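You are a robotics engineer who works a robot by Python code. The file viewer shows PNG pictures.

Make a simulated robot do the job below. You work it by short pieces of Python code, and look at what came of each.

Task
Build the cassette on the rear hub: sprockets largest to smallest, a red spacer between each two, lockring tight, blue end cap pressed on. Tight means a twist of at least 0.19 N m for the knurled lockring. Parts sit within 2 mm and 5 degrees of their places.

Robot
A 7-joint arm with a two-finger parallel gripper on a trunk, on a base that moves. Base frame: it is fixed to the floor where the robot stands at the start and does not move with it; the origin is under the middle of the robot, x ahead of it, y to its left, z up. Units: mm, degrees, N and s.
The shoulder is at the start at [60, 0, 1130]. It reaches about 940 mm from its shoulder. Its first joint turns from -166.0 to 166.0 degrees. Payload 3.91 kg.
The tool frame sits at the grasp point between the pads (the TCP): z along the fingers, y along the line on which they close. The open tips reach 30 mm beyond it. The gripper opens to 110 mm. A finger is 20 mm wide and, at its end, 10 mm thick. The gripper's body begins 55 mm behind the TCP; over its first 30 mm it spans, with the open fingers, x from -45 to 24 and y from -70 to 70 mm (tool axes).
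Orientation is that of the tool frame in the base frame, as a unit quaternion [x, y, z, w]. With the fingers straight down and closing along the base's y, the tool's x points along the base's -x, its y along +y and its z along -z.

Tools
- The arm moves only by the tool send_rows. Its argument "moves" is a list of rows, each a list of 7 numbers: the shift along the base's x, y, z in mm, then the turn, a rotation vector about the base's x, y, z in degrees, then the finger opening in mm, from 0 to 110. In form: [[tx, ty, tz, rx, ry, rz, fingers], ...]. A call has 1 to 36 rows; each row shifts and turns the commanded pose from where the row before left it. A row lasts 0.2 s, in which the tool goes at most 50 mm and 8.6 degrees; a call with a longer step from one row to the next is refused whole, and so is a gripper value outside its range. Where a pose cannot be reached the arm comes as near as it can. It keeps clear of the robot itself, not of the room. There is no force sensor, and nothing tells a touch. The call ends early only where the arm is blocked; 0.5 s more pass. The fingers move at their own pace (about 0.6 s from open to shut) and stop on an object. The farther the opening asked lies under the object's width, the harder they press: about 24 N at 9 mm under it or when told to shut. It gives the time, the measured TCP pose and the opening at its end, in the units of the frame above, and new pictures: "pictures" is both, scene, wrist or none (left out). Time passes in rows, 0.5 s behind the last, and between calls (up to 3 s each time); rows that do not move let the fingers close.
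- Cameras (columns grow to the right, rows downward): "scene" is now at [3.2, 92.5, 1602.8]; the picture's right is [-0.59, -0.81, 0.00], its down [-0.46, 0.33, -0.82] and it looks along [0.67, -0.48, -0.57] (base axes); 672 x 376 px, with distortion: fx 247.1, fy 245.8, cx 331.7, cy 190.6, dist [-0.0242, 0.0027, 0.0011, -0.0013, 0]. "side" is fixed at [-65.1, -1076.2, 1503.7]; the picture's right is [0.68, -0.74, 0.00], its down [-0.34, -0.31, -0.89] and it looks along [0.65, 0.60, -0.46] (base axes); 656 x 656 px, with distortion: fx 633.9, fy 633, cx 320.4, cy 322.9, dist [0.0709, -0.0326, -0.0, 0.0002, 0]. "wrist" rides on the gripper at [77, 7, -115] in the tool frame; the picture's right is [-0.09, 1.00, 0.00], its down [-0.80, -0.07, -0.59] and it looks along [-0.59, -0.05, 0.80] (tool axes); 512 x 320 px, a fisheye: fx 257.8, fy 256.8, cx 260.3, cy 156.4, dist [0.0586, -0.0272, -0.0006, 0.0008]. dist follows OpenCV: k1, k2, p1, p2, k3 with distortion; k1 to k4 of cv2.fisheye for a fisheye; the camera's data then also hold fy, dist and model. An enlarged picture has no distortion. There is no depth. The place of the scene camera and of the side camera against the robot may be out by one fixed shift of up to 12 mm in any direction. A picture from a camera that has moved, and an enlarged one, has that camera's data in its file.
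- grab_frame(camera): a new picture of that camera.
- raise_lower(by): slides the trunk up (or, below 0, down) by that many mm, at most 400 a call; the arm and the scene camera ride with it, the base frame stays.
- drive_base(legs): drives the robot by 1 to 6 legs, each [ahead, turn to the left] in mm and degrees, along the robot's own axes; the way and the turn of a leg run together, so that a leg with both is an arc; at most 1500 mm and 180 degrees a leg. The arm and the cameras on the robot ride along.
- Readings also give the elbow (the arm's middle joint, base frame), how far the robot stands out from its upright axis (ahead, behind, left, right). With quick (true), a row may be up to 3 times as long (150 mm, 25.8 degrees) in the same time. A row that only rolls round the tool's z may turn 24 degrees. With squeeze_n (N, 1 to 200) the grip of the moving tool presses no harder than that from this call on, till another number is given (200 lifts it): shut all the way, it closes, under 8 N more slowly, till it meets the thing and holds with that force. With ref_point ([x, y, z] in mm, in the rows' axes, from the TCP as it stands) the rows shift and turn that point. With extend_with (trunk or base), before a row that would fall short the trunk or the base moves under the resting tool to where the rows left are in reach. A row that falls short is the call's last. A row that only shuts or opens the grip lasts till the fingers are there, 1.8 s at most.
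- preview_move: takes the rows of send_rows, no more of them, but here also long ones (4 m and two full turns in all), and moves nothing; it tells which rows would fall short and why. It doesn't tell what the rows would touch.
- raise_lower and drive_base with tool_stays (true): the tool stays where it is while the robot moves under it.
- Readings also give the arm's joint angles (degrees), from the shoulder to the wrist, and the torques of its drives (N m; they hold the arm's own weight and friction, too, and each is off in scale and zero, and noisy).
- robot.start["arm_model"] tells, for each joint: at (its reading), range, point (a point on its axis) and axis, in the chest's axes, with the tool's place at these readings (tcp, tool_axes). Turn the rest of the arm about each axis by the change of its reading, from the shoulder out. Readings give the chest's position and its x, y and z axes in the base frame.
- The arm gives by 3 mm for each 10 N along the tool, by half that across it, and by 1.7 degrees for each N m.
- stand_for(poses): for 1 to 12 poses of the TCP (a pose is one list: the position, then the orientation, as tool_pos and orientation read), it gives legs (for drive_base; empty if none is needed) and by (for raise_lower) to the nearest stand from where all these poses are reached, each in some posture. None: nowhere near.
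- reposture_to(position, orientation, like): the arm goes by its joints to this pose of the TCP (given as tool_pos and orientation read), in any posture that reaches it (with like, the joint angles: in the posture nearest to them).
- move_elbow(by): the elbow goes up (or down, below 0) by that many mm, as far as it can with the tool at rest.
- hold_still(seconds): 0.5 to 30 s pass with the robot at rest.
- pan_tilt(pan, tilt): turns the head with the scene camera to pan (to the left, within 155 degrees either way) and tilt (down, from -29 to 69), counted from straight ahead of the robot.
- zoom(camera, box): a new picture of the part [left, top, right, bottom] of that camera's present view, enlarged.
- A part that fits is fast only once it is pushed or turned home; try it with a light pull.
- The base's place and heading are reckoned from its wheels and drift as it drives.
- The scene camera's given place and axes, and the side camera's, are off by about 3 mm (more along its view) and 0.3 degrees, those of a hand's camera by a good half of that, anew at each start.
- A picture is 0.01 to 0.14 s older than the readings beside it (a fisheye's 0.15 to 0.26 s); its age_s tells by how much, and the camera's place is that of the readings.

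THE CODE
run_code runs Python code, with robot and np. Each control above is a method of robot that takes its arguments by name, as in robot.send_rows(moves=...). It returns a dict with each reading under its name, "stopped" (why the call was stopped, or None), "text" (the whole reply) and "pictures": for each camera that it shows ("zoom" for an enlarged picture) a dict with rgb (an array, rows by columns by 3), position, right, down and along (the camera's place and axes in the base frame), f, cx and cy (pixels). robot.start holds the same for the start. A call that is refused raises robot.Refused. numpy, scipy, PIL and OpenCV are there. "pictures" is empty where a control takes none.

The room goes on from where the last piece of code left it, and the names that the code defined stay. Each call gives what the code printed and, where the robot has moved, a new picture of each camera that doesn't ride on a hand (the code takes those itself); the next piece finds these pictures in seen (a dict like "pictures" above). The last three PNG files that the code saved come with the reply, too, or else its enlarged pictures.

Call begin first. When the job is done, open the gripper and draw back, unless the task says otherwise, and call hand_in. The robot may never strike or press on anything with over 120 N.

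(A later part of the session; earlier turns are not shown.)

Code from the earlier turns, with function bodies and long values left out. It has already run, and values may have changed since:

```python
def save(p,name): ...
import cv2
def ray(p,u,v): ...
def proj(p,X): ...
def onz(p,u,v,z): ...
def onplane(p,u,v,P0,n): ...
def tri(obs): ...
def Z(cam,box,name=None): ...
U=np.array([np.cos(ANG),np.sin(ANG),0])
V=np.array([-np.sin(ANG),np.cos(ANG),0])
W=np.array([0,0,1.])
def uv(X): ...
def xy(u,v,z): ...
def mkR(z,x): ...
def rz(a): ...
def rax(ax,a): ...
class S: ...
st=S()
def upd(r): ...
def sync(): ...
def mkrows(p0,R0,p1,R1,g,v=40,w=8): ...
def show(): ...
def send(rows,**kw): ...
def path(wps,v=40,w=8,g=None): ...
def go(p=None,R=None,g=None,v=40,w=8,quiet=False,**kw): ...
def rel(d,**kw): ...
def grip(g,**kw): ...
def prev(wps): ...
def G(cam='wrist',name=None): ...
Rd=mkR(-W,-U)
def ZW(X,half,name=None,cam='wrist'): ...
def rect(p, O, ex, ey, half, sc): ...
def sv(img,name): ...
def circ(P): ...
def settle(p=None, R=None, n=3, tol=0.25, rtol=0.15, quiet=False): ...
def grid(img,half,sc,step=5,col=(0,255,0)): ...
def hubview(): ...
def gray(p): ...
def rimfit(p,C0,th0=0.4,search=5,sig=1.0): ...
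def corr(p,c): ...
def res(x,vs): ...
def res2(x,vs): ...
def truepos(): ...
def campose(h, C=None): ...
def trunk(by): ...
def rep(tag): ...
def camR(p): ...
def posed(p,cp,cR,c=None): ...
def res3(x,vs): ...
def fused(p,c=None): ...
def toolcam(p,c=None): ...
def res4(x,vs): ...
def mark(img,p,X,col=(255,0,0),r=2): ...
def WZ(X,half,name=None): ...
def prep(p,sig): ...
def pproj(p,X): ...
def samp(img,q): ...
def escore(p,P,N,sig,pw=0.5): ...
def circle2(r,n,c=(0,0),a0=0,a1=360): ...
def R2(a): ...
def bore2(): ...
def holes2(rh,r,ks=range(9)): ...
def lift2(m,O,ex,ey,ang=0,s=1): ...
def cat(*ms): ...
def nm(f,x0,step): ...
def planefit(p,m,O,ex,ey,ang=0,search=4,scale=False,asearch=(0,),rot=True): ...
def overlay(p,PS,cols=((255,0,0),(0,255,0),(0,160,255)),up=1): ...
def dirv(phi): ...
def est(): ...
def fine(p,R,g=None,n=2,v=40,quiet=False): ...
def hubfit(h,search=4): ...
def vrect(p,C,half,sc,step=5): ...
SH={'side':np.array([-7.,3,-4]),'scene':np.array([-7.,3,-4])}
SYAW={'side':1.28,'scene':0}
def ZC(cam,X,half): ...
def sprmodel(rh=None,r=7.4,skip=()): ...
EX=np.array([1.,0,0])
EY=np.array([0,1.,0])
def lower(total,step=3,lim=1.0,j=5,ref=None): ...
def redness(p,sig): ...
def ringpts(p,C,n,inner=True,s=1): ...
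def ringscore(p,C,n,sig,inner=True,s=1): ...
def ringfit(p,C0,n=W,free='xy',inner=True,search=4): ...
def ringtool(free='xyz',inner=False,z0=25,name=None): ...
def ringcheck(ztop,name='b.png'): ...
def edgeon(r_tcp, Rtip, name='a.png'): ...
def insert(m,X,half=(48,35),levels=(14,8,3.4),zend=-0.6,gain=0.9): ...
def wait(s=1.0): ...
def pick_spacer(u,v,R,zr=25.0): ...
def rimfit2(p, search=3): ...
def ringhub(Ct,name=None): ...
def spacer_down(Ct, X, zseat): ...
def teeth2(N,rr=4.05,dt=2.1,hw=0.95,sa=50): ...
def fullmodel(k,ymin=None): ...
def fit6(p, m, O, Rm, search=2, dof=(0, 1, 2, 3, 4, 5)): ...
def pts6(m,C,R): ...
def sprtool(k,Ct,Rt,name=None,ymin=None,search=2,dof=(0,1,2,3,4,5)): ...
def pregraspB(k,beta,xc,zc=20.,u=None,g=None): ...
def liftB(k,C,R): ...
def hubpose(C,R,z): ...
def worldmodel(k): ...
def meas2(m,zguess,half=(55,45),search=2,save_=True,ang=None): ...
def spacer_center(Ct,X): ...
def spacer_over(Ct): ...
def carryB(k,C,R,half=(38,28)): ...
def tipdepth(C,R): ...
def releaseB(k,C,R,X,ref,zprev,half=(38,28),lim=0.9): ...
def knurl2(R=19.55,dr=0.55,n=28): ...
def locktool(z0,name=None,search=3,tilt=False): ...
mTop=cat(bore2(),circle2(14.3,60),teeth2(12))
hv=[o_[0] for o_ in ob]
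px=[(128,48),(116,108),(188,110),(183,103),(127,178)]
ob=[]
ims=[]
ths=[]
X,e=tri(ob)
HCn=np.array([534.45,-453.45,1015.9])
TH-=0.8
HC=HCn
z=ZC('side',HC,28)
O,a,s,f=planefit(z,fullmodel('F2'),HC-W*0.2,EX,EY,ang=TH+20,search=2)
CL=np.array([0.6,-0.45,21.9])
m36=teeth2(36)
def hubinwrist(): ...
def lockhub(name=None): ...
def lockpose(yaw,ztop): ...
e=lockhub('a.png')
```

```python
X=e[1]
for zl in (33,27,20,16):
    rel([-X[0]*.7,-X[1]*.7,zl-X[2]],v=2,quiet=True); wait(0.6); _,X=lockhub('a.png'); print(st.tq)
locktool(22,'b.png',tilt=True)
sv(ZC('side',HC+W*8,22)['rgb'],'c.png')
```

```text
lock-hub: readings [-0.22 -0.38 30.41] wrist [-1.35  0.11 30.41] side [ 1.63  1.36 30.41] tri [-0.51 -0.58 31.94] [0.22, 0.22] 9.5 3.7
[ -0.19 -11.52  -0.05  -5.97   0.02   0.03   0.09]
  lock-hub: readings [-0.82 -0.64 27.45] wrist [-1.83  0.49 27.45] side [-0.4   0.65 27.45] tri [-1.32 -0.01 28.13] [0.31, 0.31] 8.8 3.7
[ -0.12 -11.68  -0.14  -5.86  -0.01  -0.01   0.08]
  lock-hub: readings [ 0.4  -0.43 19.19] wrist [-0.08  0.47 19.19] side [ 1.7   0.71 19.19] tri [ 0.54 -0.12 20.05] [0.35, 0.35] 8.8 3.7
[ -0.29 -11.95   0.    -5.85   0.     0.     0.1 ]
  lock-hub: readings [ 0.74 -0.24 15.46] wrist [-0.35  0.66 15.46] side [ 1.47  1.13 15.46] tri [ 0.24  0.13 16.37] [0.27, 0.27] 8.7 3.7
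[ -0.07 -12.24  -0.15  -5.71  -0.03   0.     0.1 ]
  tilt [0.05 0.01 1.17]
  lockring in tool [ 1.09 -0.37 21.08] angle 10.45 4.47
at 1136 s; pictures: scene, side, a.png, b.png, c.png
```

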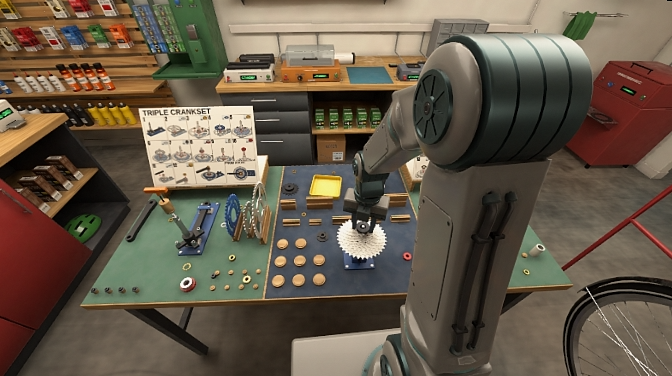

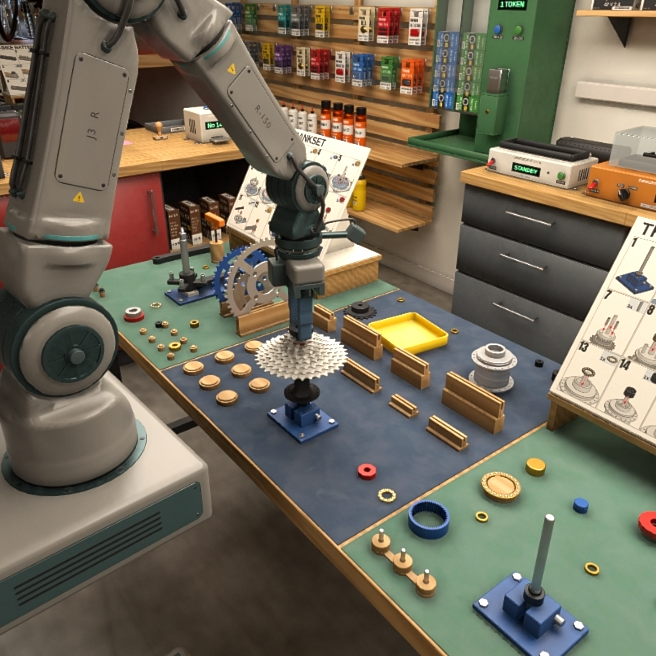

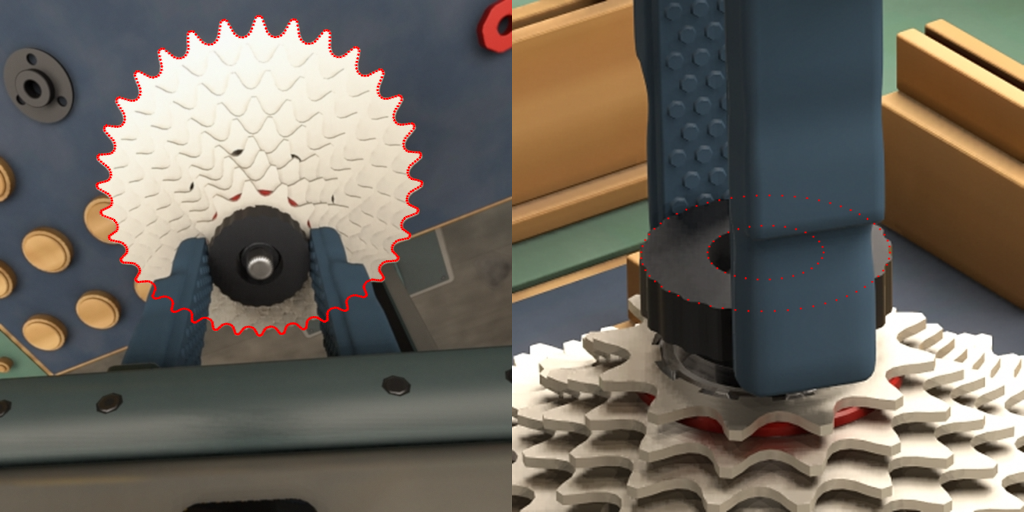

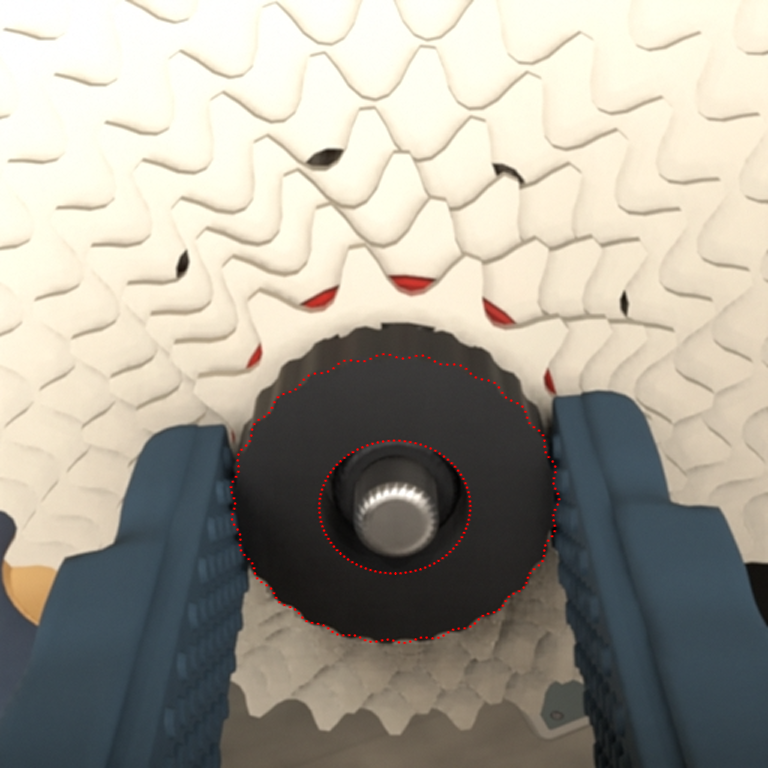

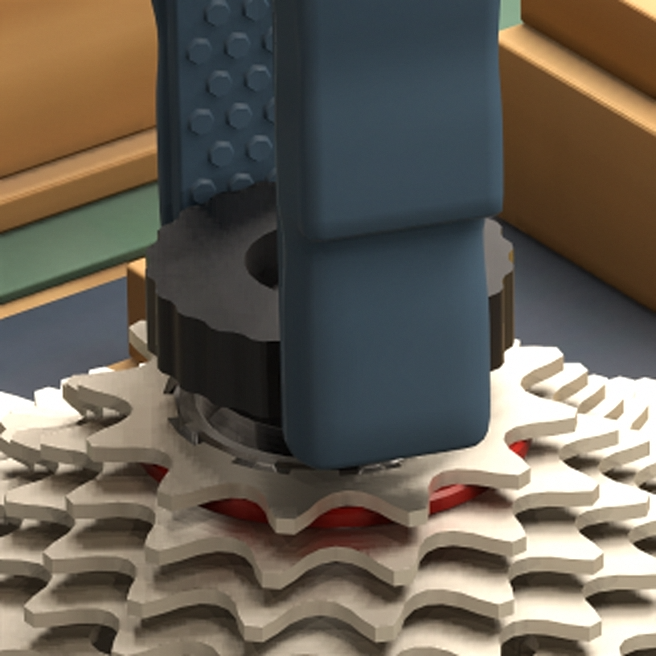

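```python
CL=np.array([1.0,-0.42,21.3])
mLs=cat(circle2(19.3,120),circle2(9,60))
def lockz(zg,name=None):
    z=ZC('side',HC+W*10,24); C0=HC+W*zg
    Cs,a,s,fs=planefit(z,mLs,C0,EX,EY,search=1.5,rot=False); e=z['position']-C0
    Xo=onplane(z,*pproj(z,Cs[None])[0],C0,[e[0],e[1],0])-HC
    if name: sv(overlay(z,[lift2(mLs,Cs,EX,EY)[0]]),name)
    return Xo
ref=st.tq.copy(); zg=16.3
for i in range(8):
    rel([0,0,-1],quiet=True); wait(0.5); Xo=lockz(zg-0.6,'a.png'); zg=Xo[2]
    dq=st.tq-ref; print(i+1,Xo,'err',st.p-st.cp,'dtq',dq)
    if dq[1]>2.0: break
```

```text
1 [ 0.21 -0.22 15.25] err [ 0.12 -0.53 -0.45] dtq [-0.08 -0.04  0.05 -0.01  0.03 -0.02  0.01]
2 [ 0.19 -0.19 15.26] err [ 0.12 -0.53  0.55] dtq [-0.1   0.14  0.15  0.    0.04 -0.03 -0.01]
3 [ 0.09 -0.09 13.64] err [0.82 0.07 1.15] dtq [ 0.04  0.18 -0.1  -1.07  0.02 -0.58 -0.01]
4 [ 0.06 -0.06 13.62] err [0.82 0.07 2.15] dtq [ 0.01  0.83 -0.03 -0.64  0.01 -0.61  0.01]
5 [ 0.07 -0.07 13.62] err [0.82 0.07 3.15] dtq [-0.16  1.75 -0.09  0.08  0.   -0.65  0.01]
6 [ 0.07 -0.07 13.62] err [0.82 0.07 4.15] dtq [-0.2   2.87 -0.14  0.58 -0.04 -0.66  0.03]
at 1141 s; pictures: scene, side, a.png
```

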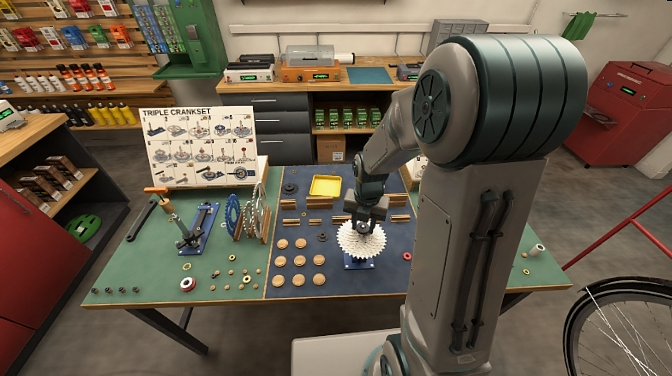

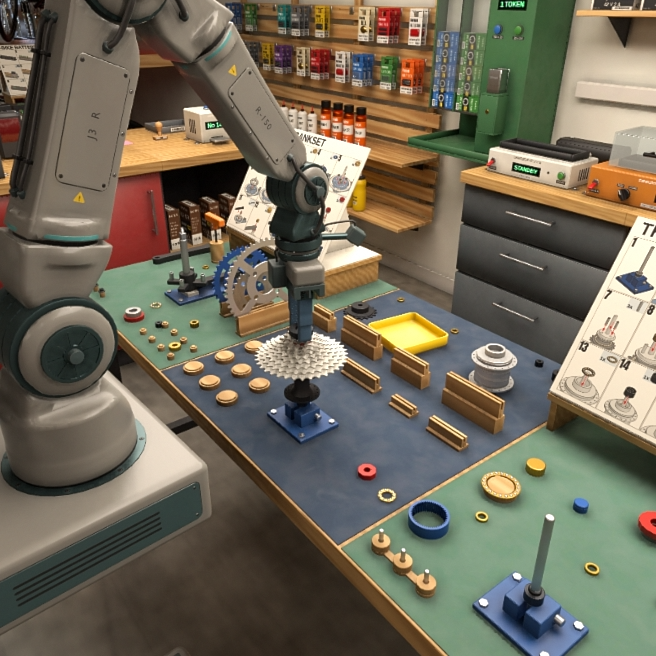

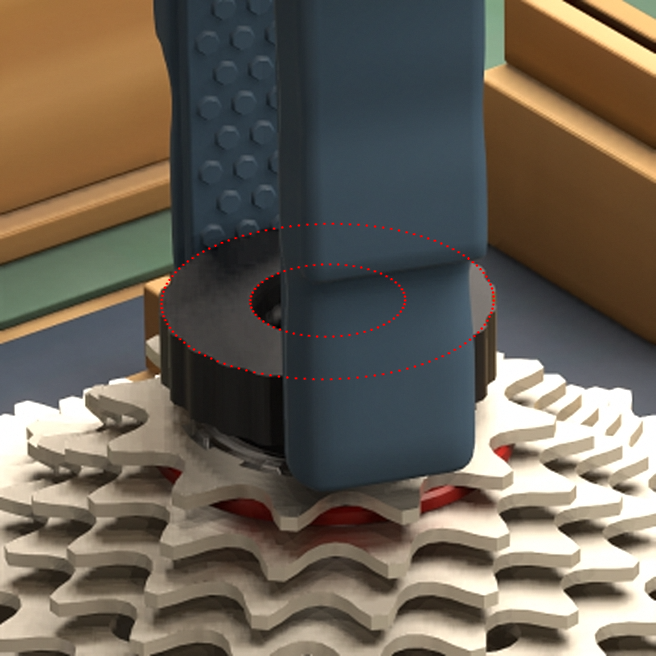

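```python
def twist(deg,dz=0,w=8,ax=None):
    ax=st.cp+st.cR.apply(CL) if ax is None else ax
    n=max(1,int(np.ceil(abs(deg)/w))); wps=[]
    for i in range(1,n+1):
        Y=rz(-deg*i/n); wps.append((ax+Y.apply(st.cp-ax)+W*dz*i/n,Y*st.cR))
    return send(path(wps,w=8.55))
def yawerr(): return np.degrees((st.R*st.cR.inv()).as_rotvec())
rel([0,0,1.0],quiet=True)
for i in range(4):
    twist(30,w=6); wait(0.5); Xo=lockz(zg,'a.png'); zg=Xo[2]
    print(30*(i+1),Xo,'err',st.p-st.cp,yawerr(),'dtq',st.tq-ref,'q7',st.q[6])
locktool(21.3,'b.png',tilt=True)
```

```text
30 [ 0.06 -0.06 13.54] err [ 0.91 -0.05  3.15] [-0.26  0.02  0.45] dtq [-1.05  1.91  0.71  0.87  0.36 -0.24  0.06] q7 -125.6
60 [ 0.12 -0.12 13.42] err [-0.43 -0.1   2.75] [-0.08  0.08  0.2 ] dtq [ 0.04  2.13 -0.47  1.2   0.01 -0.13  0.  ] q7 -97.8
90 [ 0.07 -0.07 13.37] err [-0.49 -0.27  2.65] [-0.11  0.2   0.36] dtq [-0.81  1.72  0.26 -0.19  0.44 -0.61  0.  ] q7 -71.0
120 [ 0.07 -0.07 13.27] err [-1.41 -1.16  2.05] [-0.09  0.33  0.11] dtq [-0.55  2.15  0.08 -0.47  0.44 -0.52  0.  ] q7 -43.1
  tilt [0.06 0.33 0.19]
  lockring in tool [ 0.53 -0.44 21.95] angle 12.24 6.62
at 1149 s; pictures: scene, side, a.png, b.png
```

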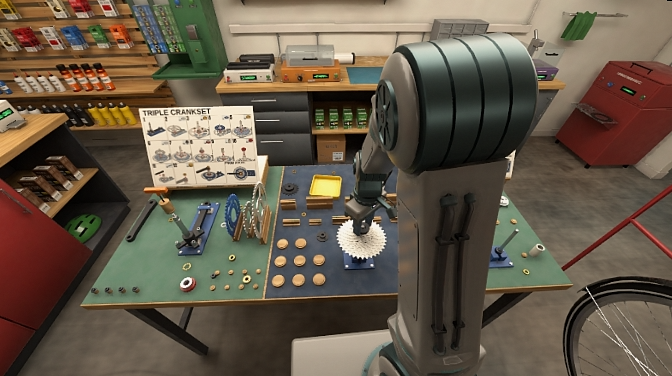

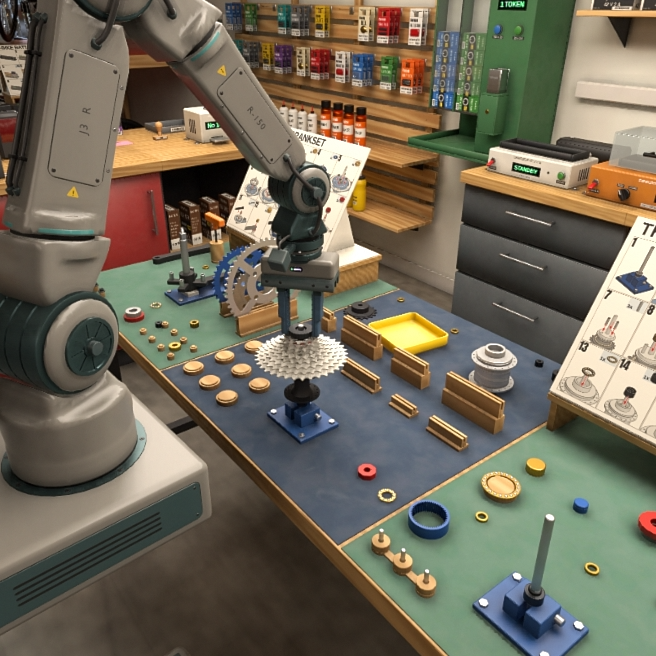

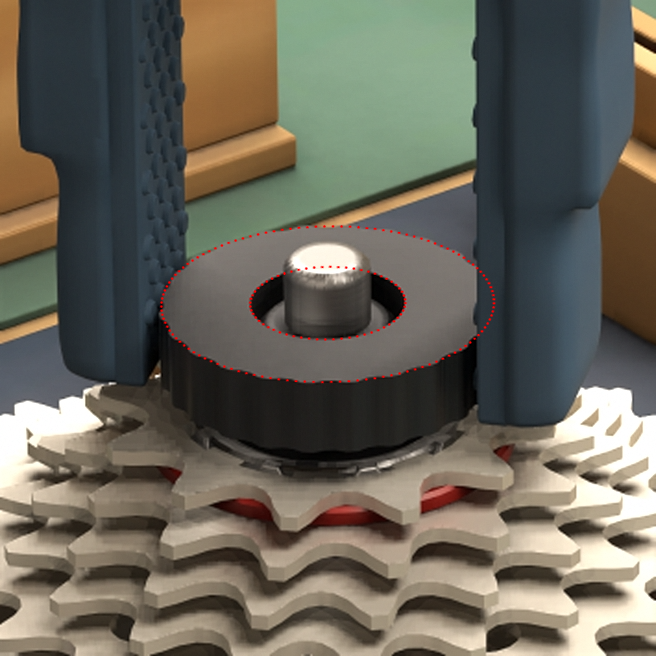

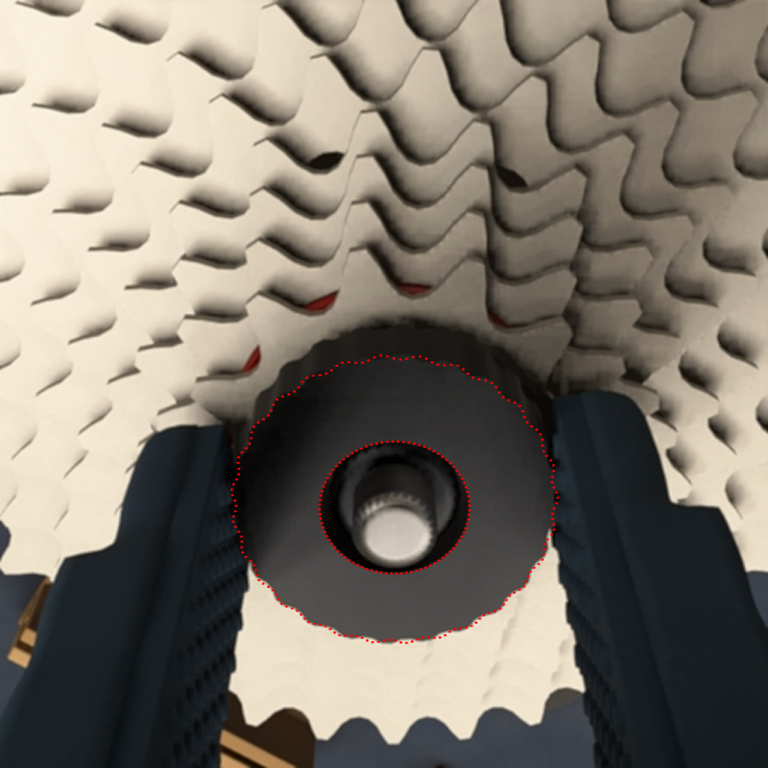

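```python
total=120
def stroke(maxdeg,step=40,lim=0.12,w=8):
    global zg,total
    done=0
    while done<maxdeg and st.q[6]<158:
        s=min(step,maxdeg-done,162-st.q[6]); twist(s,dz=-1.06*s/360,w=w); done+=s; total+=s
        t7=st.tq[6]-0.1
        print('   ',round(total),'t7',round(t7,2),'yawerr',round(yawerr()[2],2),'err',st.p-st.cp,'tq',st.tq[:6])
        if abs(t7)>lim: break
    wait(0.5); Xo=lockz(zg-1.06*done/360,'a.png'); zg=Xo[2]; print('  top',Xo,'q7',st.q[6])
    return t7
def regrip(yaw=160):
    global CL
    grip(54); wait(0.5); rel(W*6,v=3,quiet=True)
    CL=np.array([0,-0.42,23.6])
    cur=np.degrees((st.cR*Rd.inv()).as_rotvec()[2])
    wps=[lockpose(y,zg+4) for y in np.linspace(cur,yaw,8)[1:]]
    send(path(wps,w=8.5)); fine(*lockpose(yaw,zg),v=3,quiet=True)
    for i in range(3):
        C,R,a=locktool(23.6); e=C-CL
        if abs(e[0])<0.9 and abs(e[1])<0.7 and abs(e[2])<0.9: break
        rel(st.cR.apply(e*.7),quiet=True); wait(0.6)
    grip(43); grip(0); wait(0.5); CL=C*[1,0,1]+[0,-0.42,0]; print('  q',st.q,'tq',st.tq)
rel([0,0,1.2],quiet=True)
stroke(200)
regrip(); stroke(330,step=55)
```

```text
160 t7 0.02 yawerr 0.33 err [-0.41 -1.23  0.17] tq [ -1.45 -12.04   0.25  -6.86   0.84  -0.42]
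    200 t7 0.03 yawerr 0.51 err [-0.61 -0.09  0.99] tq [ -1.2  -10.01  -1.23  -6.29   0.47  -0.36]
    240 t7 -0.02 yawerr 0.12 err [-1.17 -0.09  1.01] tq [ -1.29 -10.19  -1.45  -6.63   0.68  -0.28]
    280 t7 0.07 yawerr 0.41 err [-0.93  0.34  1.62] tq [ -0.6  -11.71  -2.26  -6.97   0.83  -0.34]
    320 t7 0.01 yawerr 0.41 err [-0.64  0.39  1.64] tq [ -0.33 -10.6   -4.56  -6.57   0.29  -0.34]
  top [ 0.05 -0.05 12.72] q7 127.0
width 53.9
  lockring in tool [ 0.45 -1.46 23.59] angle 12.32 5.17
  lockring in tool [ 0.83 -0.36 24.55] angle 7.98 5.46
  lockring in tool [-0.53 -0.99 23.52] angle 9.54 5.17
width 42.7
width 37.5
  q [  -3.2   14.    -0.9  129.1    1.1   37.1 -155.9] tq [  0.45 -11.92  -0.22  -4.2    0.01   0.48   0.06]
    375 t7 0.01 yawerr -0.02 err [ 1.06 -0.49  0.4 ] tq [ -0.13 -11.66  -0.29  -5.55   0.23  -0.08]
    430 t7 -0.01 yawerr -0.18 err [-1.13 -0.94 -0.14] tq [ -0.71 -11.48  -0.75  -5.57   0.34  -0.17]
    485 t7 -0.03 yawerr -0.2 err [-1.51 -1.01 -0.08] tq [ -1.37 -10.68  -0.62  -5.83   0.52   0.07]
    540 t7 -0.04 yawerr -0.26 err [ 0.07 -0.71  0.58] tq [ -0.66 -11.35  -2.27  -7.38   0.32  -0.17]
    595 t7 -0.02 yawerr -0.29 err [ 0.14 -0.36  0.64] tq [ -0.59 -11.07  -3.8   -7.27   0.38  -0.24]
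    650 t7 -0.01 yawerr -0.26 err [0.65 1.26 0.51] tq [ -0.53 -11.73  -5.51  -7.17   0.54  -0.25]
  top [ 0.04 -0.05 11.81] q7 133.4
at 1186 s; pictures: scene, side, a.png
```

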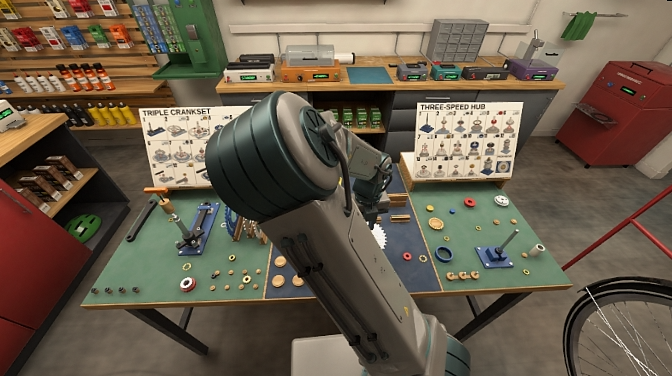

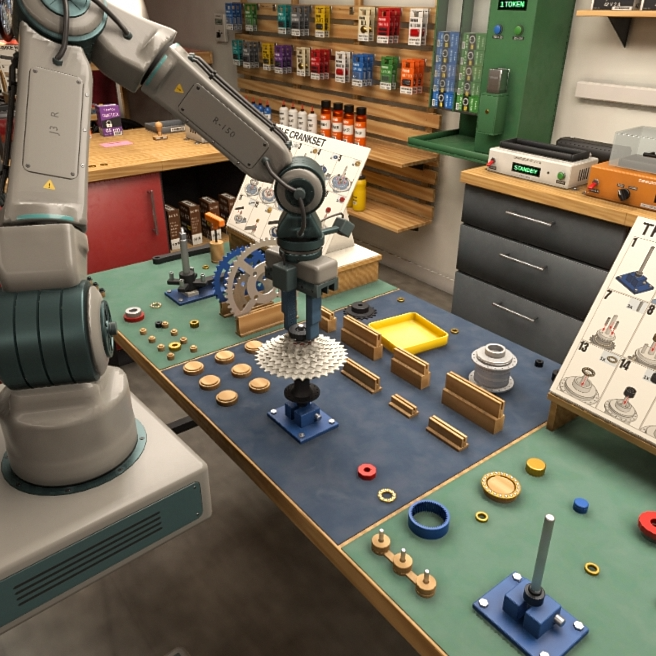

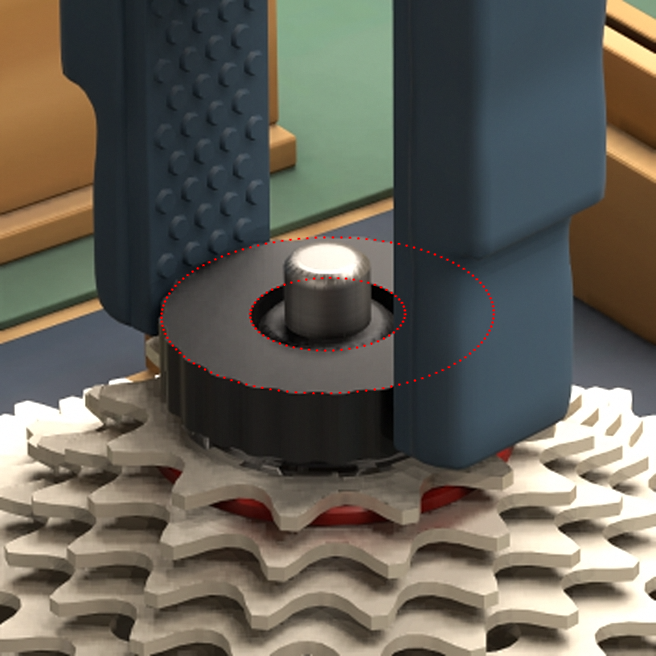

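```python
for k in range(2):
    regrip(); t7=stroke(330,step=33)
    if abs(t7)>0.12: break
```

```text
width 53.7
  lockring in tool [ 0.39 -1.05 23.86] angle 11.26 5.31
width 42.6
width 37.3
  q [  -5.8   13.8   -3.5  129.5    1.3   36.5 -155.6] tq [  0.74 -11.6   -1.35  -5.35  -0.35   0.07   0.1 ]
    683 t7 0.01 yawerr 0.02 err [ 0.16  0.49 -0.62] tq [ -0.31 -13.03  -0.23  -6.5    0.02  -0.06]
    716 t7 -0.02 yawerr -0.29 err [ 0.08  0.21 -0.62] tq [ -1.36 -13.35   0.1   -6.54   0.38   0.35]
    749 t7 0.05 yawerr -0.23 err [-0.01 -0.02 -0.52] tq [ -1.39 -13.78   0.26  -6.65   0.58   0.33]
    782 t7 0.0 yawerr 0.03 err [-0.14 -0.07 -0.52] tq [ -1.82 -13.38  -0.22  -7.75   0.55  -0.01]
    815 t7 0.01 yawerr -0.2 err [-0.48 -0.05 -0.53] tq [ -2.49 -13.98   0.04  -7.54   0.94   0.02]
    848 t7 -0.03 yawerr -0.11 err [-0.77  0.16 -0.53] tq [ -1.83 -12.49  -1.18  -7.45   0.62   0.23]
    881 t7 -0.04 yawerr 0.12 err [ 0.03 -0.93 -0.63] tq [ -0.56 -12.18  -2.89  -7.34   0.24  -0.1 ]
    914 t7 0.01 yawerr -0.14 err [ 0.19 -0.62 -0.64] tq [ -0.41 -11.82  -3.73  -7.61   0.36   0.03]
    947 t7 0.03 yawerr -0.17 err [ 0.51 -0.59 -0.64] tq [ -0.92 -12.05  -4.51  -7.05   0.28  -0.03]
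    980 t7 0.04 yawerr 0.09 err [ 0.7  -0.63 -0.54] tq [ -0.88 -12.2   -5.84  -6.96   0.58  -0.13]
  top [-0.01  0.01 10.91] q7 131.5
width 54.4
  lockring in tool [ 1.05  0.05 23.76] angle 1.02 5.46
  lockring in tool [-0.22 -0.56 23.57] angle 12.86 5.3
width 43.4
width 37.6
  q [  -5.    14.1   -2.5  129.4    0.8   36.5 -155.3] tq [ -0.35 -11.88  -0.19  -5.61   0.06  -0.01   0.11]
    1013 t7 -0.02 yawerr 0.02 err [1.75 0.48 0.7 ] tq [  0.19 -12.37  -0.22  -4.68   0.07   0.63]
    1046 t7 0.04 yawerr 0.04 err [1.71 0.37 0.7 ] tq [ -0.78 -11.07  -0.64  -4.32   0.17   0.63]
    1079 t7 -0.01 yawerr 0.02 err [1.63 0.1  0.79] tq [ -0.83 -11.9   -0.83  -4.79   0.16   0.59]
    1112 t7 0.02 yawerr 0.03 err [ 1.41 -0.04  0.79] tq [ -0.87 -11.59  -1.19  -4.82   0.16   0.66]
    1145 t7 0.04 yawerr 0.14 err [1.17 0.03 0.79] tq [ -0.73 -13.45  -2.12  -7.04   0.01   0.05]
    1178 t7 0.0 yawerr -0.32 err [1.1  0.05 0.79] tq [ -0.51 -12.59  -2.91  -8.78   0.29  -0.48]
    1211 t7 0.02 yawerr -0.04 err [0.89 0.32 0.88] tq [ -1.4  -12.05  -2.33  -7.77   0.57   0.13]
    1244 t7 0.01 yawerr -0.04 err [ 0.3   0.07 -0.12] tq [ -0.71 -10.81  -3.59  -6.29   0.29   0.09]
    1277 t7 0.02 yawerr -0.03 err [ 0.46  0.23 -0.12] tq [ -0.64 -11.15  -4.63  -6.36   0.29   0.09]
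    1310 t7 0.03 yawerr -0.14 err [0.85 0.22 0.07] tq [ -0.75 -12.96  -6.82  -7.65   0.43   0.12]
  top [ 0.03 -0.03 10.  ] q7 129.8
at 1249 s; pictures: scene, side, a.png
```

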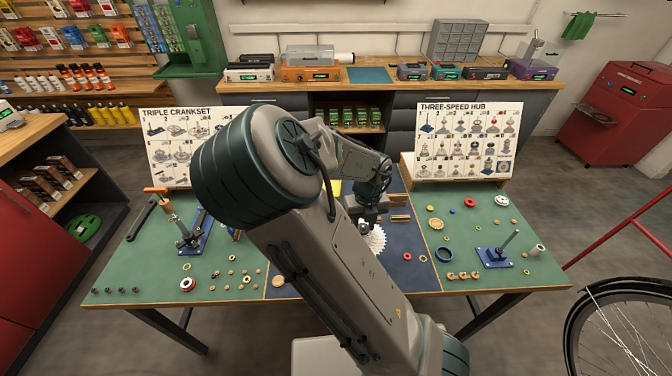

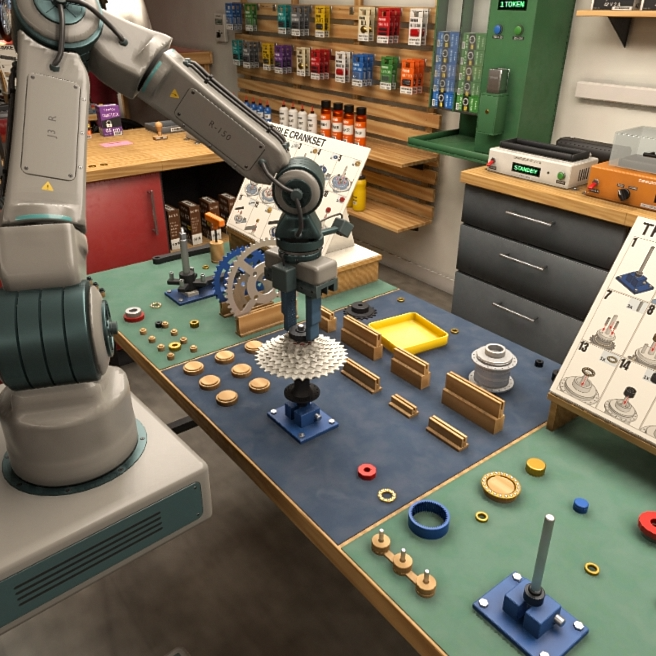

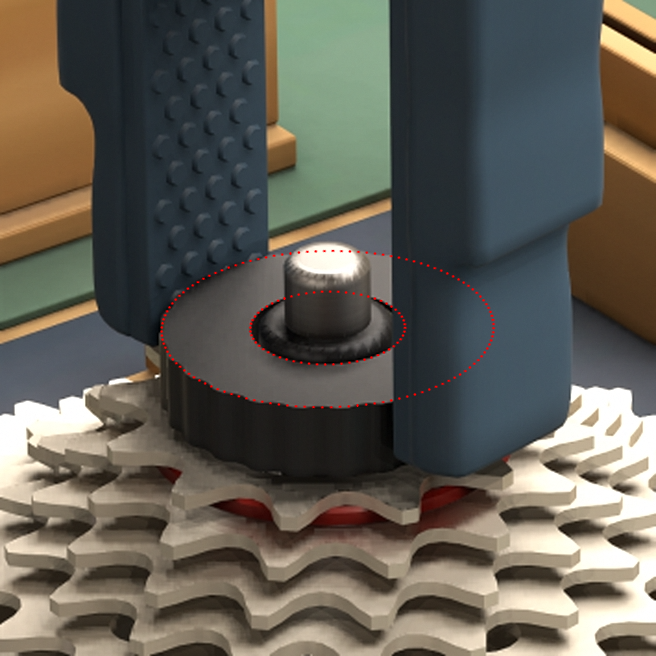

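```python
def stroke2(maxdeg,step=10,lim=0.12):
    global zg,total
    done=0; log=[]
    while done<maxdeg and st.q[6]<150:
        twist(step,dz=-1.0*step/360,w=5); done+=step; total+=step
        t7=st.tq[6]-0.1; log.append(round(float(t7),2))
        if abs(t7)>lim: break
    print(total,log)
    wait(0.5); Xo=lockz(zg-1.0*done/360,'a.png'); zg=Xo[2]; print('  top',Xo,'q7',st.q[6],'t7',st.tq[6]-0.1,'yawerr',yawerr())
    return t7
regrip(); t7=stroke2(330)
if abs(t7)<=0.12:
    regrip(); t7=stroke2(330)
```

```text
width 53.5
  lockring in tool [ 0.53 -0.67 24.46] angle 2.08 5.34
width 42.7
width 37.5
  q [  -7.2   14.2   -5.3  129.3    2.8   37.  -157.4] tq [ -0.01 -11.85  -0.47  -5.48   0.03   0.03   0.1 ]
1420 [0.04, -0.04, 0.01, -0.04, 0.02, 0.05, 0.02, -0.03, 0.03, 0.02, 0.13]
  top [ 0.05 -0.05  9.66] q7 -55.1 t7 0.13 yawerr [-0.07 -0.15  0.08]
at 1274 s; pictures: scene, side, a.png
```

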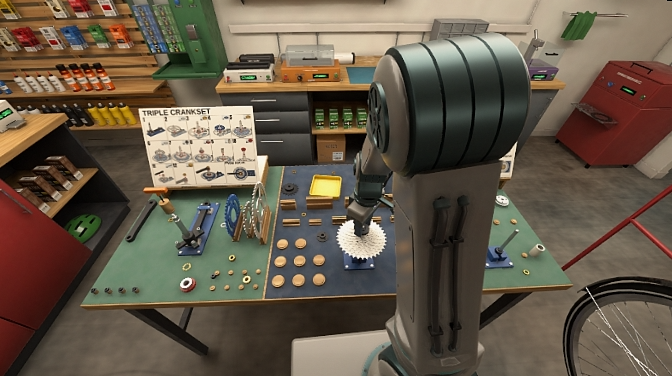

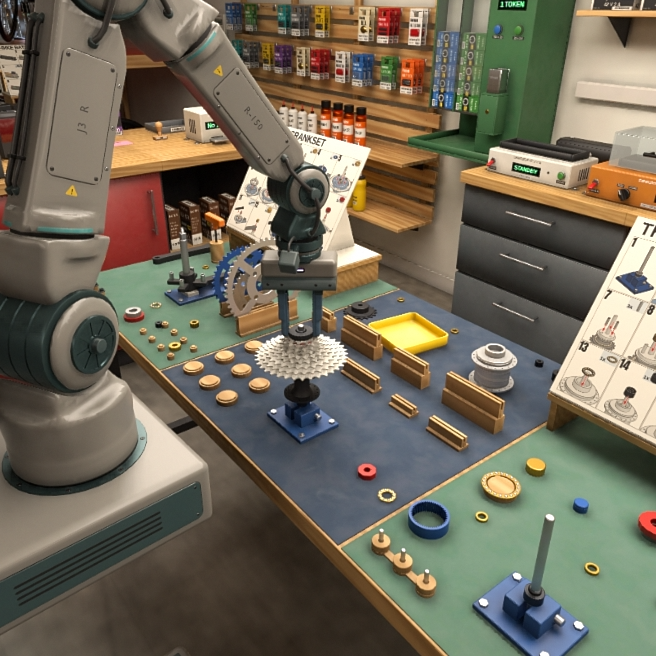

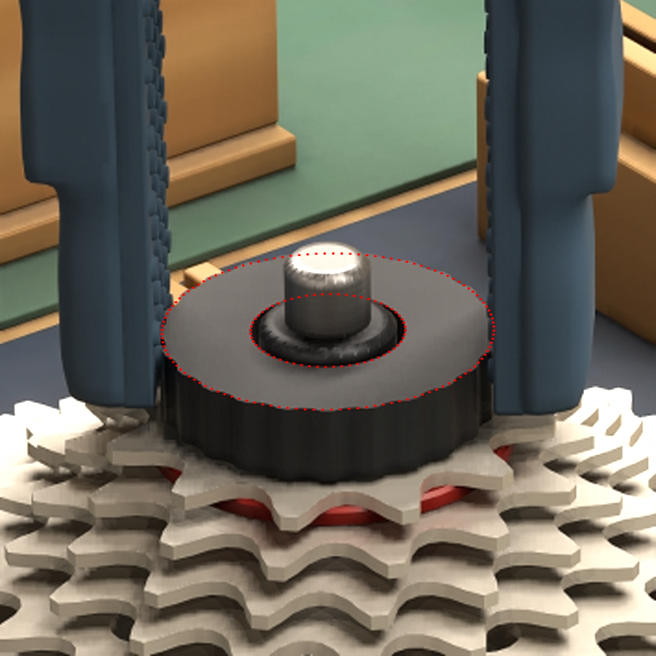

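```python
def t7avg(n=4):
    v=[]
    for i in range(n): wait(0.5); v.append(st.tq[6])
    return np.mean(v)-0.1
def knurlang():
    z=ZC('side',HC+W*10,22); m=knurl2(); s=(m[0]@(z['position']-HC)[:2])>0.5*19*np.linalg.norm((z['position']-HC)[:2])
    best=max((escore(z,*lift2((lambda P,T:(P[k],T[k]))(*(lambda M:(m[0]@M.T,m[1]@M.T))(R2(a))),HC+W*zg,EX,EY),1.2),a) for a in np.arange(0,12.86,0.25) for k in [((m[0]@R2(a).T)@(z['position']-HC)[:2])>0.4*19*np.linalg.norm((z['position']-HC)[:2])])
    return best[1]
print(t7avg(),knurlang())
for i in range(14):
    twist(3,w=1.5); total+=3; t=t7avg(); print(total,'t7',round(t,3),'knurl',knurlang(),'yawerr',yawerr(),'w',st.w)
    if t>0.36: break
print(lockz(zg,'a.png'))
```

```text
0.0925 12.0
1423 t7 0.155 knurl 9.25 yawerr [-0.04 -0.25  0.03] w 37.5
1426 t7 0.09 knurl 7.5 yawerr [-0.15 -0.29 -0.08] w 37.8
1429 t7 0.175 knurl 6.25 yawerr [-0.3  -0.2   0.27] w 37.8
1432 t7 0.18 knurl 6.25 yawerr [-0.25 -0.42  0.44] w 37.9
1435 t7 0.197 knurl 3.75 yawerr [-0.29 -0.3   0.16] w 38.1
1438 t7 0.22 knurl 1.75 yawerr [-0.36 -0.54  0.21] w 37.9
1441 t7 0.263 knurl 12.5 yawerr [-0.41 -0.3   0.31] w 37.9
1444 t7 0.188 knurl 12.5 yawerr [-0.2  -0.26  0.07] w 37.7
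1447 t7 0.175 knurl 12.5 yawerr [-0.1  -0.13 -0.06] w 37.7
1450 t7 0.14 knurl 12.5 yawerr [-0.32 -0.26  0.07] w 37.5
1453 t7 0.175 knurl 10.75 yawerr [-0.09 -0.46  0.31] w 37.7
1456 t7 0.265 knurl 12.5 yawerr [-0.22 -0.24  0.33] w 37.5
1459 t7 0.31 knurl 12.5 yawerr [-0.23 -0.35  0.46] w 37.5
1462 t7 0.33 knurl 10.5 yawerr [-0.35 -0.57  0.6 ] w 37.5
[ 0.04 -0.04  9.64]
at 1315 s; pictures: scene, side, a.png
```

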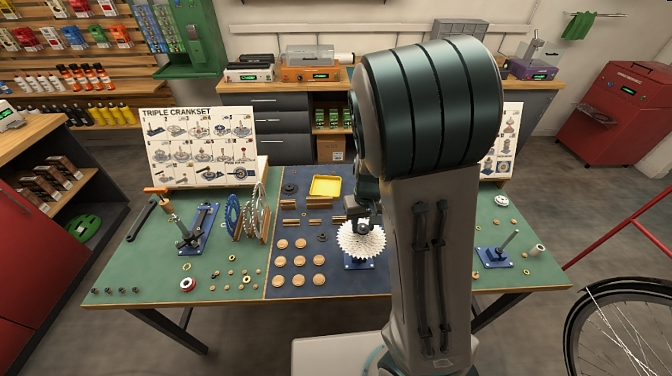

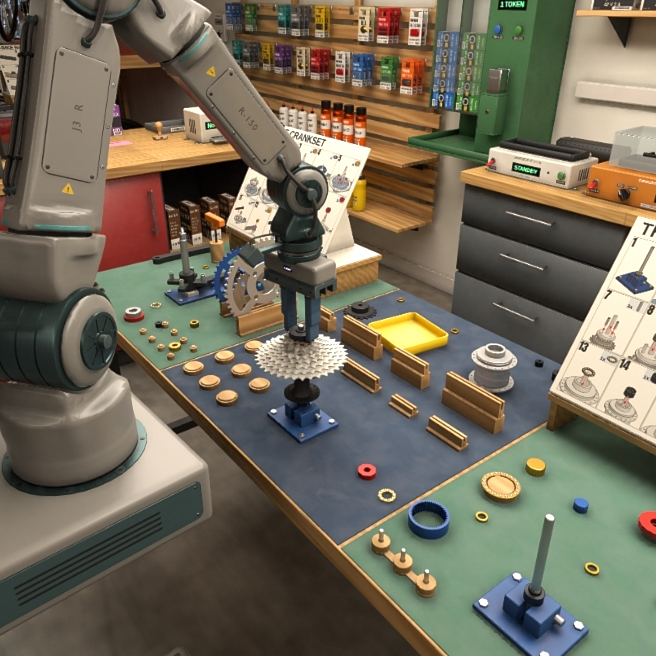

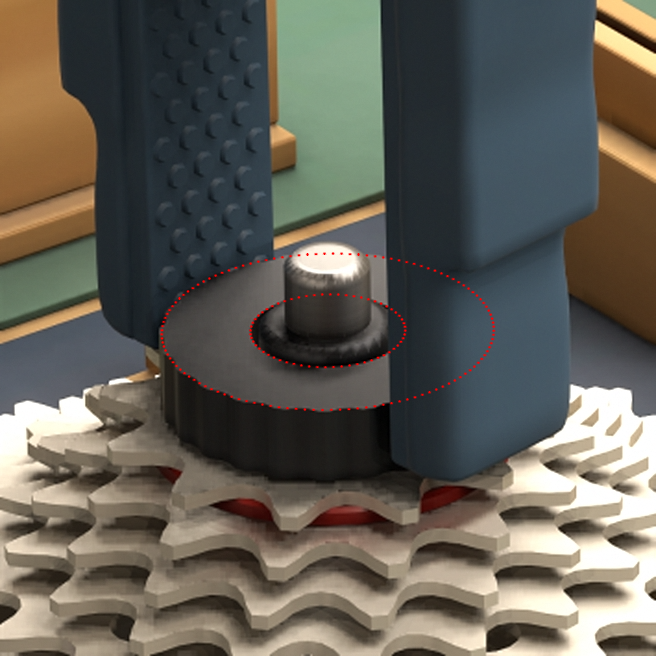

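```python
for i in range(8):
    twist(2.5,w=1.5); total+=2.5; t=t7avg(); print(total,'t7',round(t,3),'knurl',knurlang(),'yawerr',yawerr(),'w',st.w)
    if t>0.45: break
locktool(23.6,'b.png')
print(lockz(zg,'a.png'))
```

```text
1464.5 t7 0.248 knurl 8.75 yawerr [-0.24 -0.33  0.34] w 37.6
1467.0 t7 0.118 knurl 8.75 yawerr [-0.48 -0.31  0.09] w 37.7
1469.5 t7 0.135 knurl 12.5 yawerr [-0.35 -0.09  0.18] w 37.7
1472.0 t7 0.2 knurl 10.75 yawerr [-0.61 -0.28  0.49] w 37.4
1474.5 t7 0.29 knurl 10.75 yawerr [-0.5  -0.28  0.22] w 38.1
1477.0 t7 0.295 knurl 10.75 yawerr [-0.41 -0.4   0.4 ] w 38.1
1479.5 t7 0.228 knurl 10.75 yawerr [-0.25 -0.07  0.47] w 37.8
1482.0 t7 0.162 knurl 10.75 yawerr [-0.09  0.13  0.52] w 37.6
  lockring in tool [-0.1  -0.35 24.46] angle 11.02 6.83
[-0.01  0.01  9.61]
at 1337 s; pictures: scene, side, b.png, a.png
```

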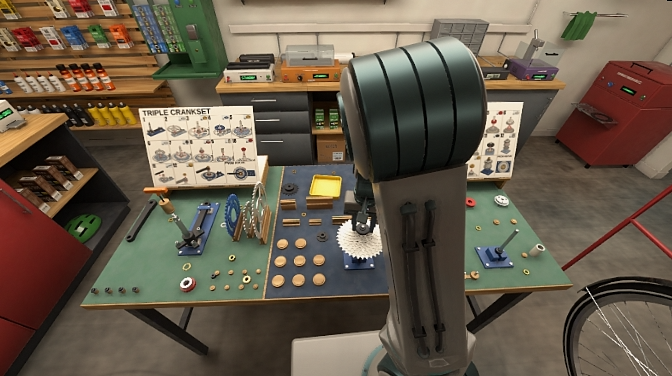

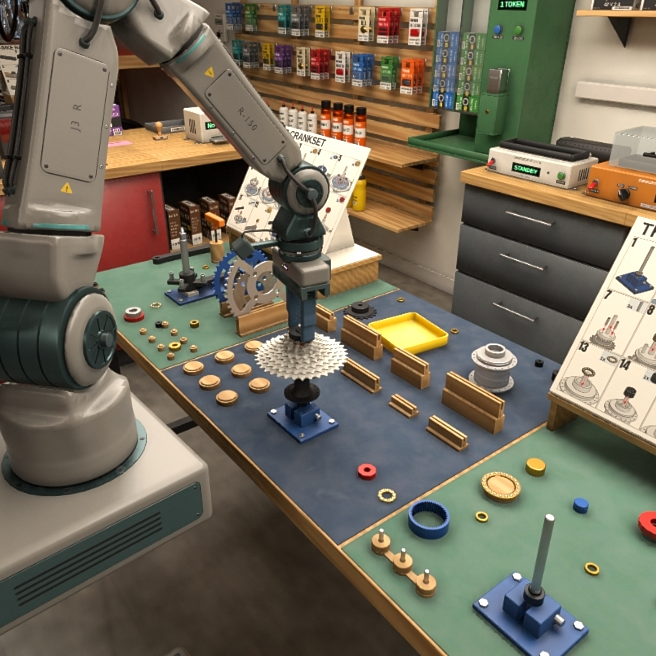

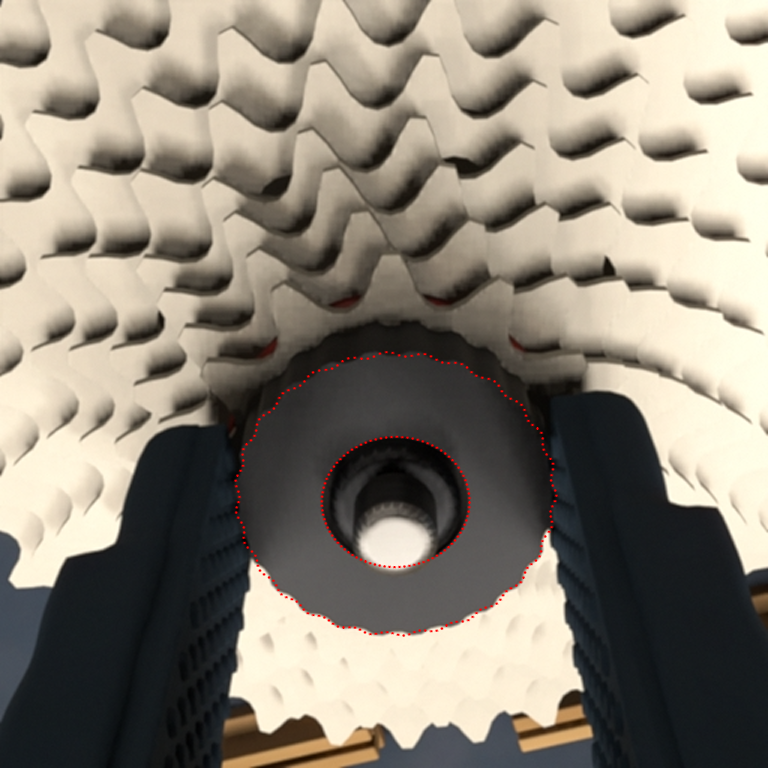

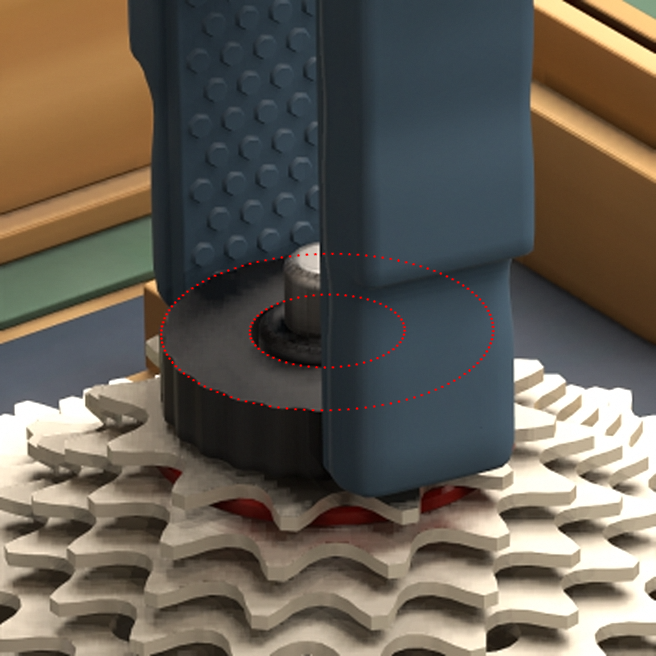

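```python
def knurlphase():
    z=ZC('side',HC+W*6,18); e=z['position']-HC; a0=np.arctan2(e[1],e[0])
    an=a0+np.radians(np.linspace(-38.57,38.57,360,endpoint=False)); zs=np.linspace(2,8,12)
    P=np.stack([np.stack([HC[0]+19.3*np.cos(an),HC[1]+19.3*np.sin(an),np.full(len(an),HC[2]+h)],1) for h in zs])
    v=samp(prep(z,0.8),pproj(z,P.reshape(-1,3))).mean(1).reshape(len(zs),-1).mean(0)
    v=v-np.polyval(np.polyfit(an-a0,v,3),an-a0); c=(v*np.hanning(len(v))*np.exp(1j*28*an)).sum()
    return round(np.degrees(np.angle(c))/28%(360/28),2),round(abs(c)/len(v),2)
def seat(yaw,zt=22.3):
    global CL
    grip(54); wait(0.5); rel(W*6,v=3,quiet=True)
    CL=np.array([0,-0.42,zt]); cur=np.degrees((st.cR*Rd.inv()).as_rotvec()[2])
    send(path([lockpose(y,zg+4) for y in np.linspace(cur,yaw,5)[1:]],w=8.5)); fine(*lockpose(yaw,zg),v=3,quiet=True)
    for i in range(3):
        C,R,a=locktool(zt); e=C-CL
        if abs(e[0])<0.9 and abs(e[1])<0.7 and abs(e[2])<0.7: break
        rel(st.cR.apply(e*.7),quiet=True); wait(0.6)
    CL=C*[1,0,1]+[0,-0.42,0]
seat(75); t0=t7avg(6); print('zero',t0,'phase',knurlphase())
grip(43); grip(0); wait(0.5); print('phase',knurlphase())
for i in range(3):
    twist(15,w=8); print('t7',round(st.tq[6]-0.1,2),'yawerr',yawerr()[2],'phase',knurlphase())
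grip(54); wait(0.5); print('phase',knurlphase(),lockz(zg,'a.png'))
```

```text
width 53.7
  lockring in tool [-0.93 -0.97 21.58] angle 1.25 6.76
  lockring in tool [-0.63 -0.01 22.5 ] angle 10.82 6.7
zero -0.011666666666666686 phase (np.float64(5.39), np.float64(0.26))
width 42.4
width 38.2
phase (np.float64(5.02), np.float64(0.32))
t7 0.17 yawerr 0.5107440161975022 phase (np.float64(5.39), np.float64(0.25))
t7 0.26 yawerr 0.5846015902071093 phase (np.float64(3.19), np.float64(0.25))
t7 0.25 yawerr 0.34866499571361825 phase (np.float64(0.02), np.float64(0.25))
width 53.4
phase (np.float64(0.66), np.float64(0.25)) [ 0.04 -0.04  9.59]
at 1355 s; pictures: scene, side, a.png
```

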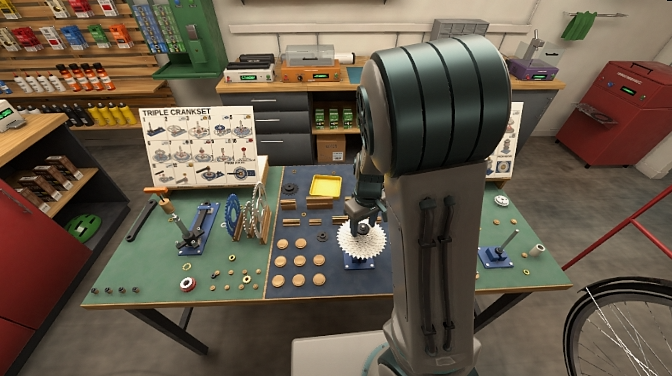

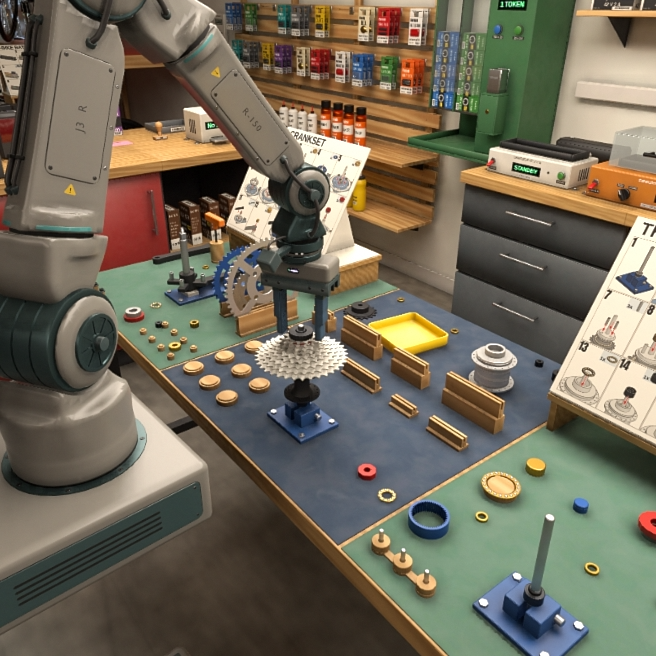

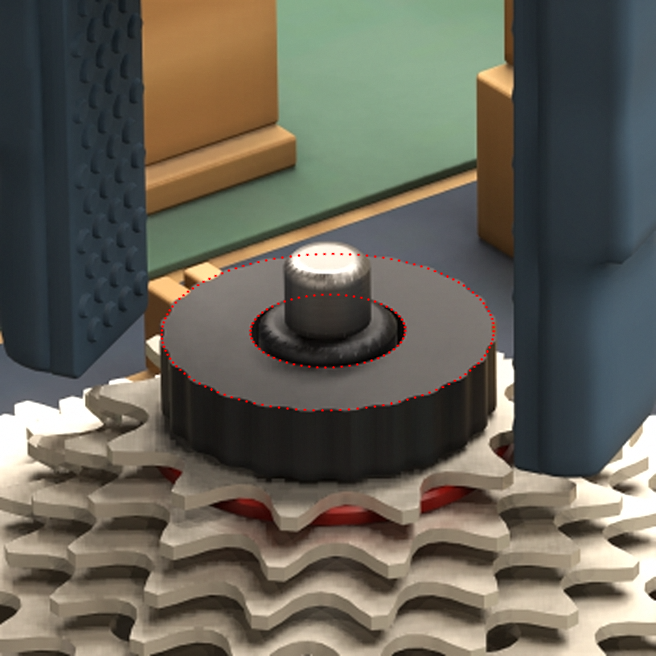

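```python
for k in range(2):
    seat(80); p0=knurlphase()
    grip(43); grip(0); wait(0.5); ts=[]
    for i in range(5):
        twist(11,w=6); ts.append((round(float(st.tq[6]-0.09),2),round(float(yawerr()[2]),2)))
    grip(54); wait(0.5); print(ts,'phase',p0,'->',knurlphase(),lockz(zg,'a.png'))
rel(W*15,v=4,quiet=True); rel(W*60,quiet=True); wait(0.5)
print(lockz(zg,'a.png'))
```

```text
width 53.4
  lockring in tool [-0.77 -0.61 22.69] angle 0.69 6.77
width 42.7
width 37.8
width 54.2
[(0.22, 0.69), (0.17, 0.51), (0.28, 0.65), (0.27, 0.55), (0.22, 0.26)] phase (np.float64(0.87), np.float64(0.31)) -> (np.float64(0.33), np.float64(0.26)) [ 0.04 -0.04  9.59]
width 54.2
  lockring in tool [-0.47 -0.66 22.25] angle 0.73 6.51
width 43.1
width 37.6
width 53.9
[(0.14, 0.12), (0.18, 0.1), (0.31, 0.4), (0.22, 0.44), (0.18, 0.49)] phase (np.float64(0.85), np.float64(0.31)) -> (np.float64(0.37), np.float64(0.25)) [ 0.01 -0.01  9.59]
[ 0.04 -0.04  9.59]
at 1382 s; pictures: scene, side, a.png
```

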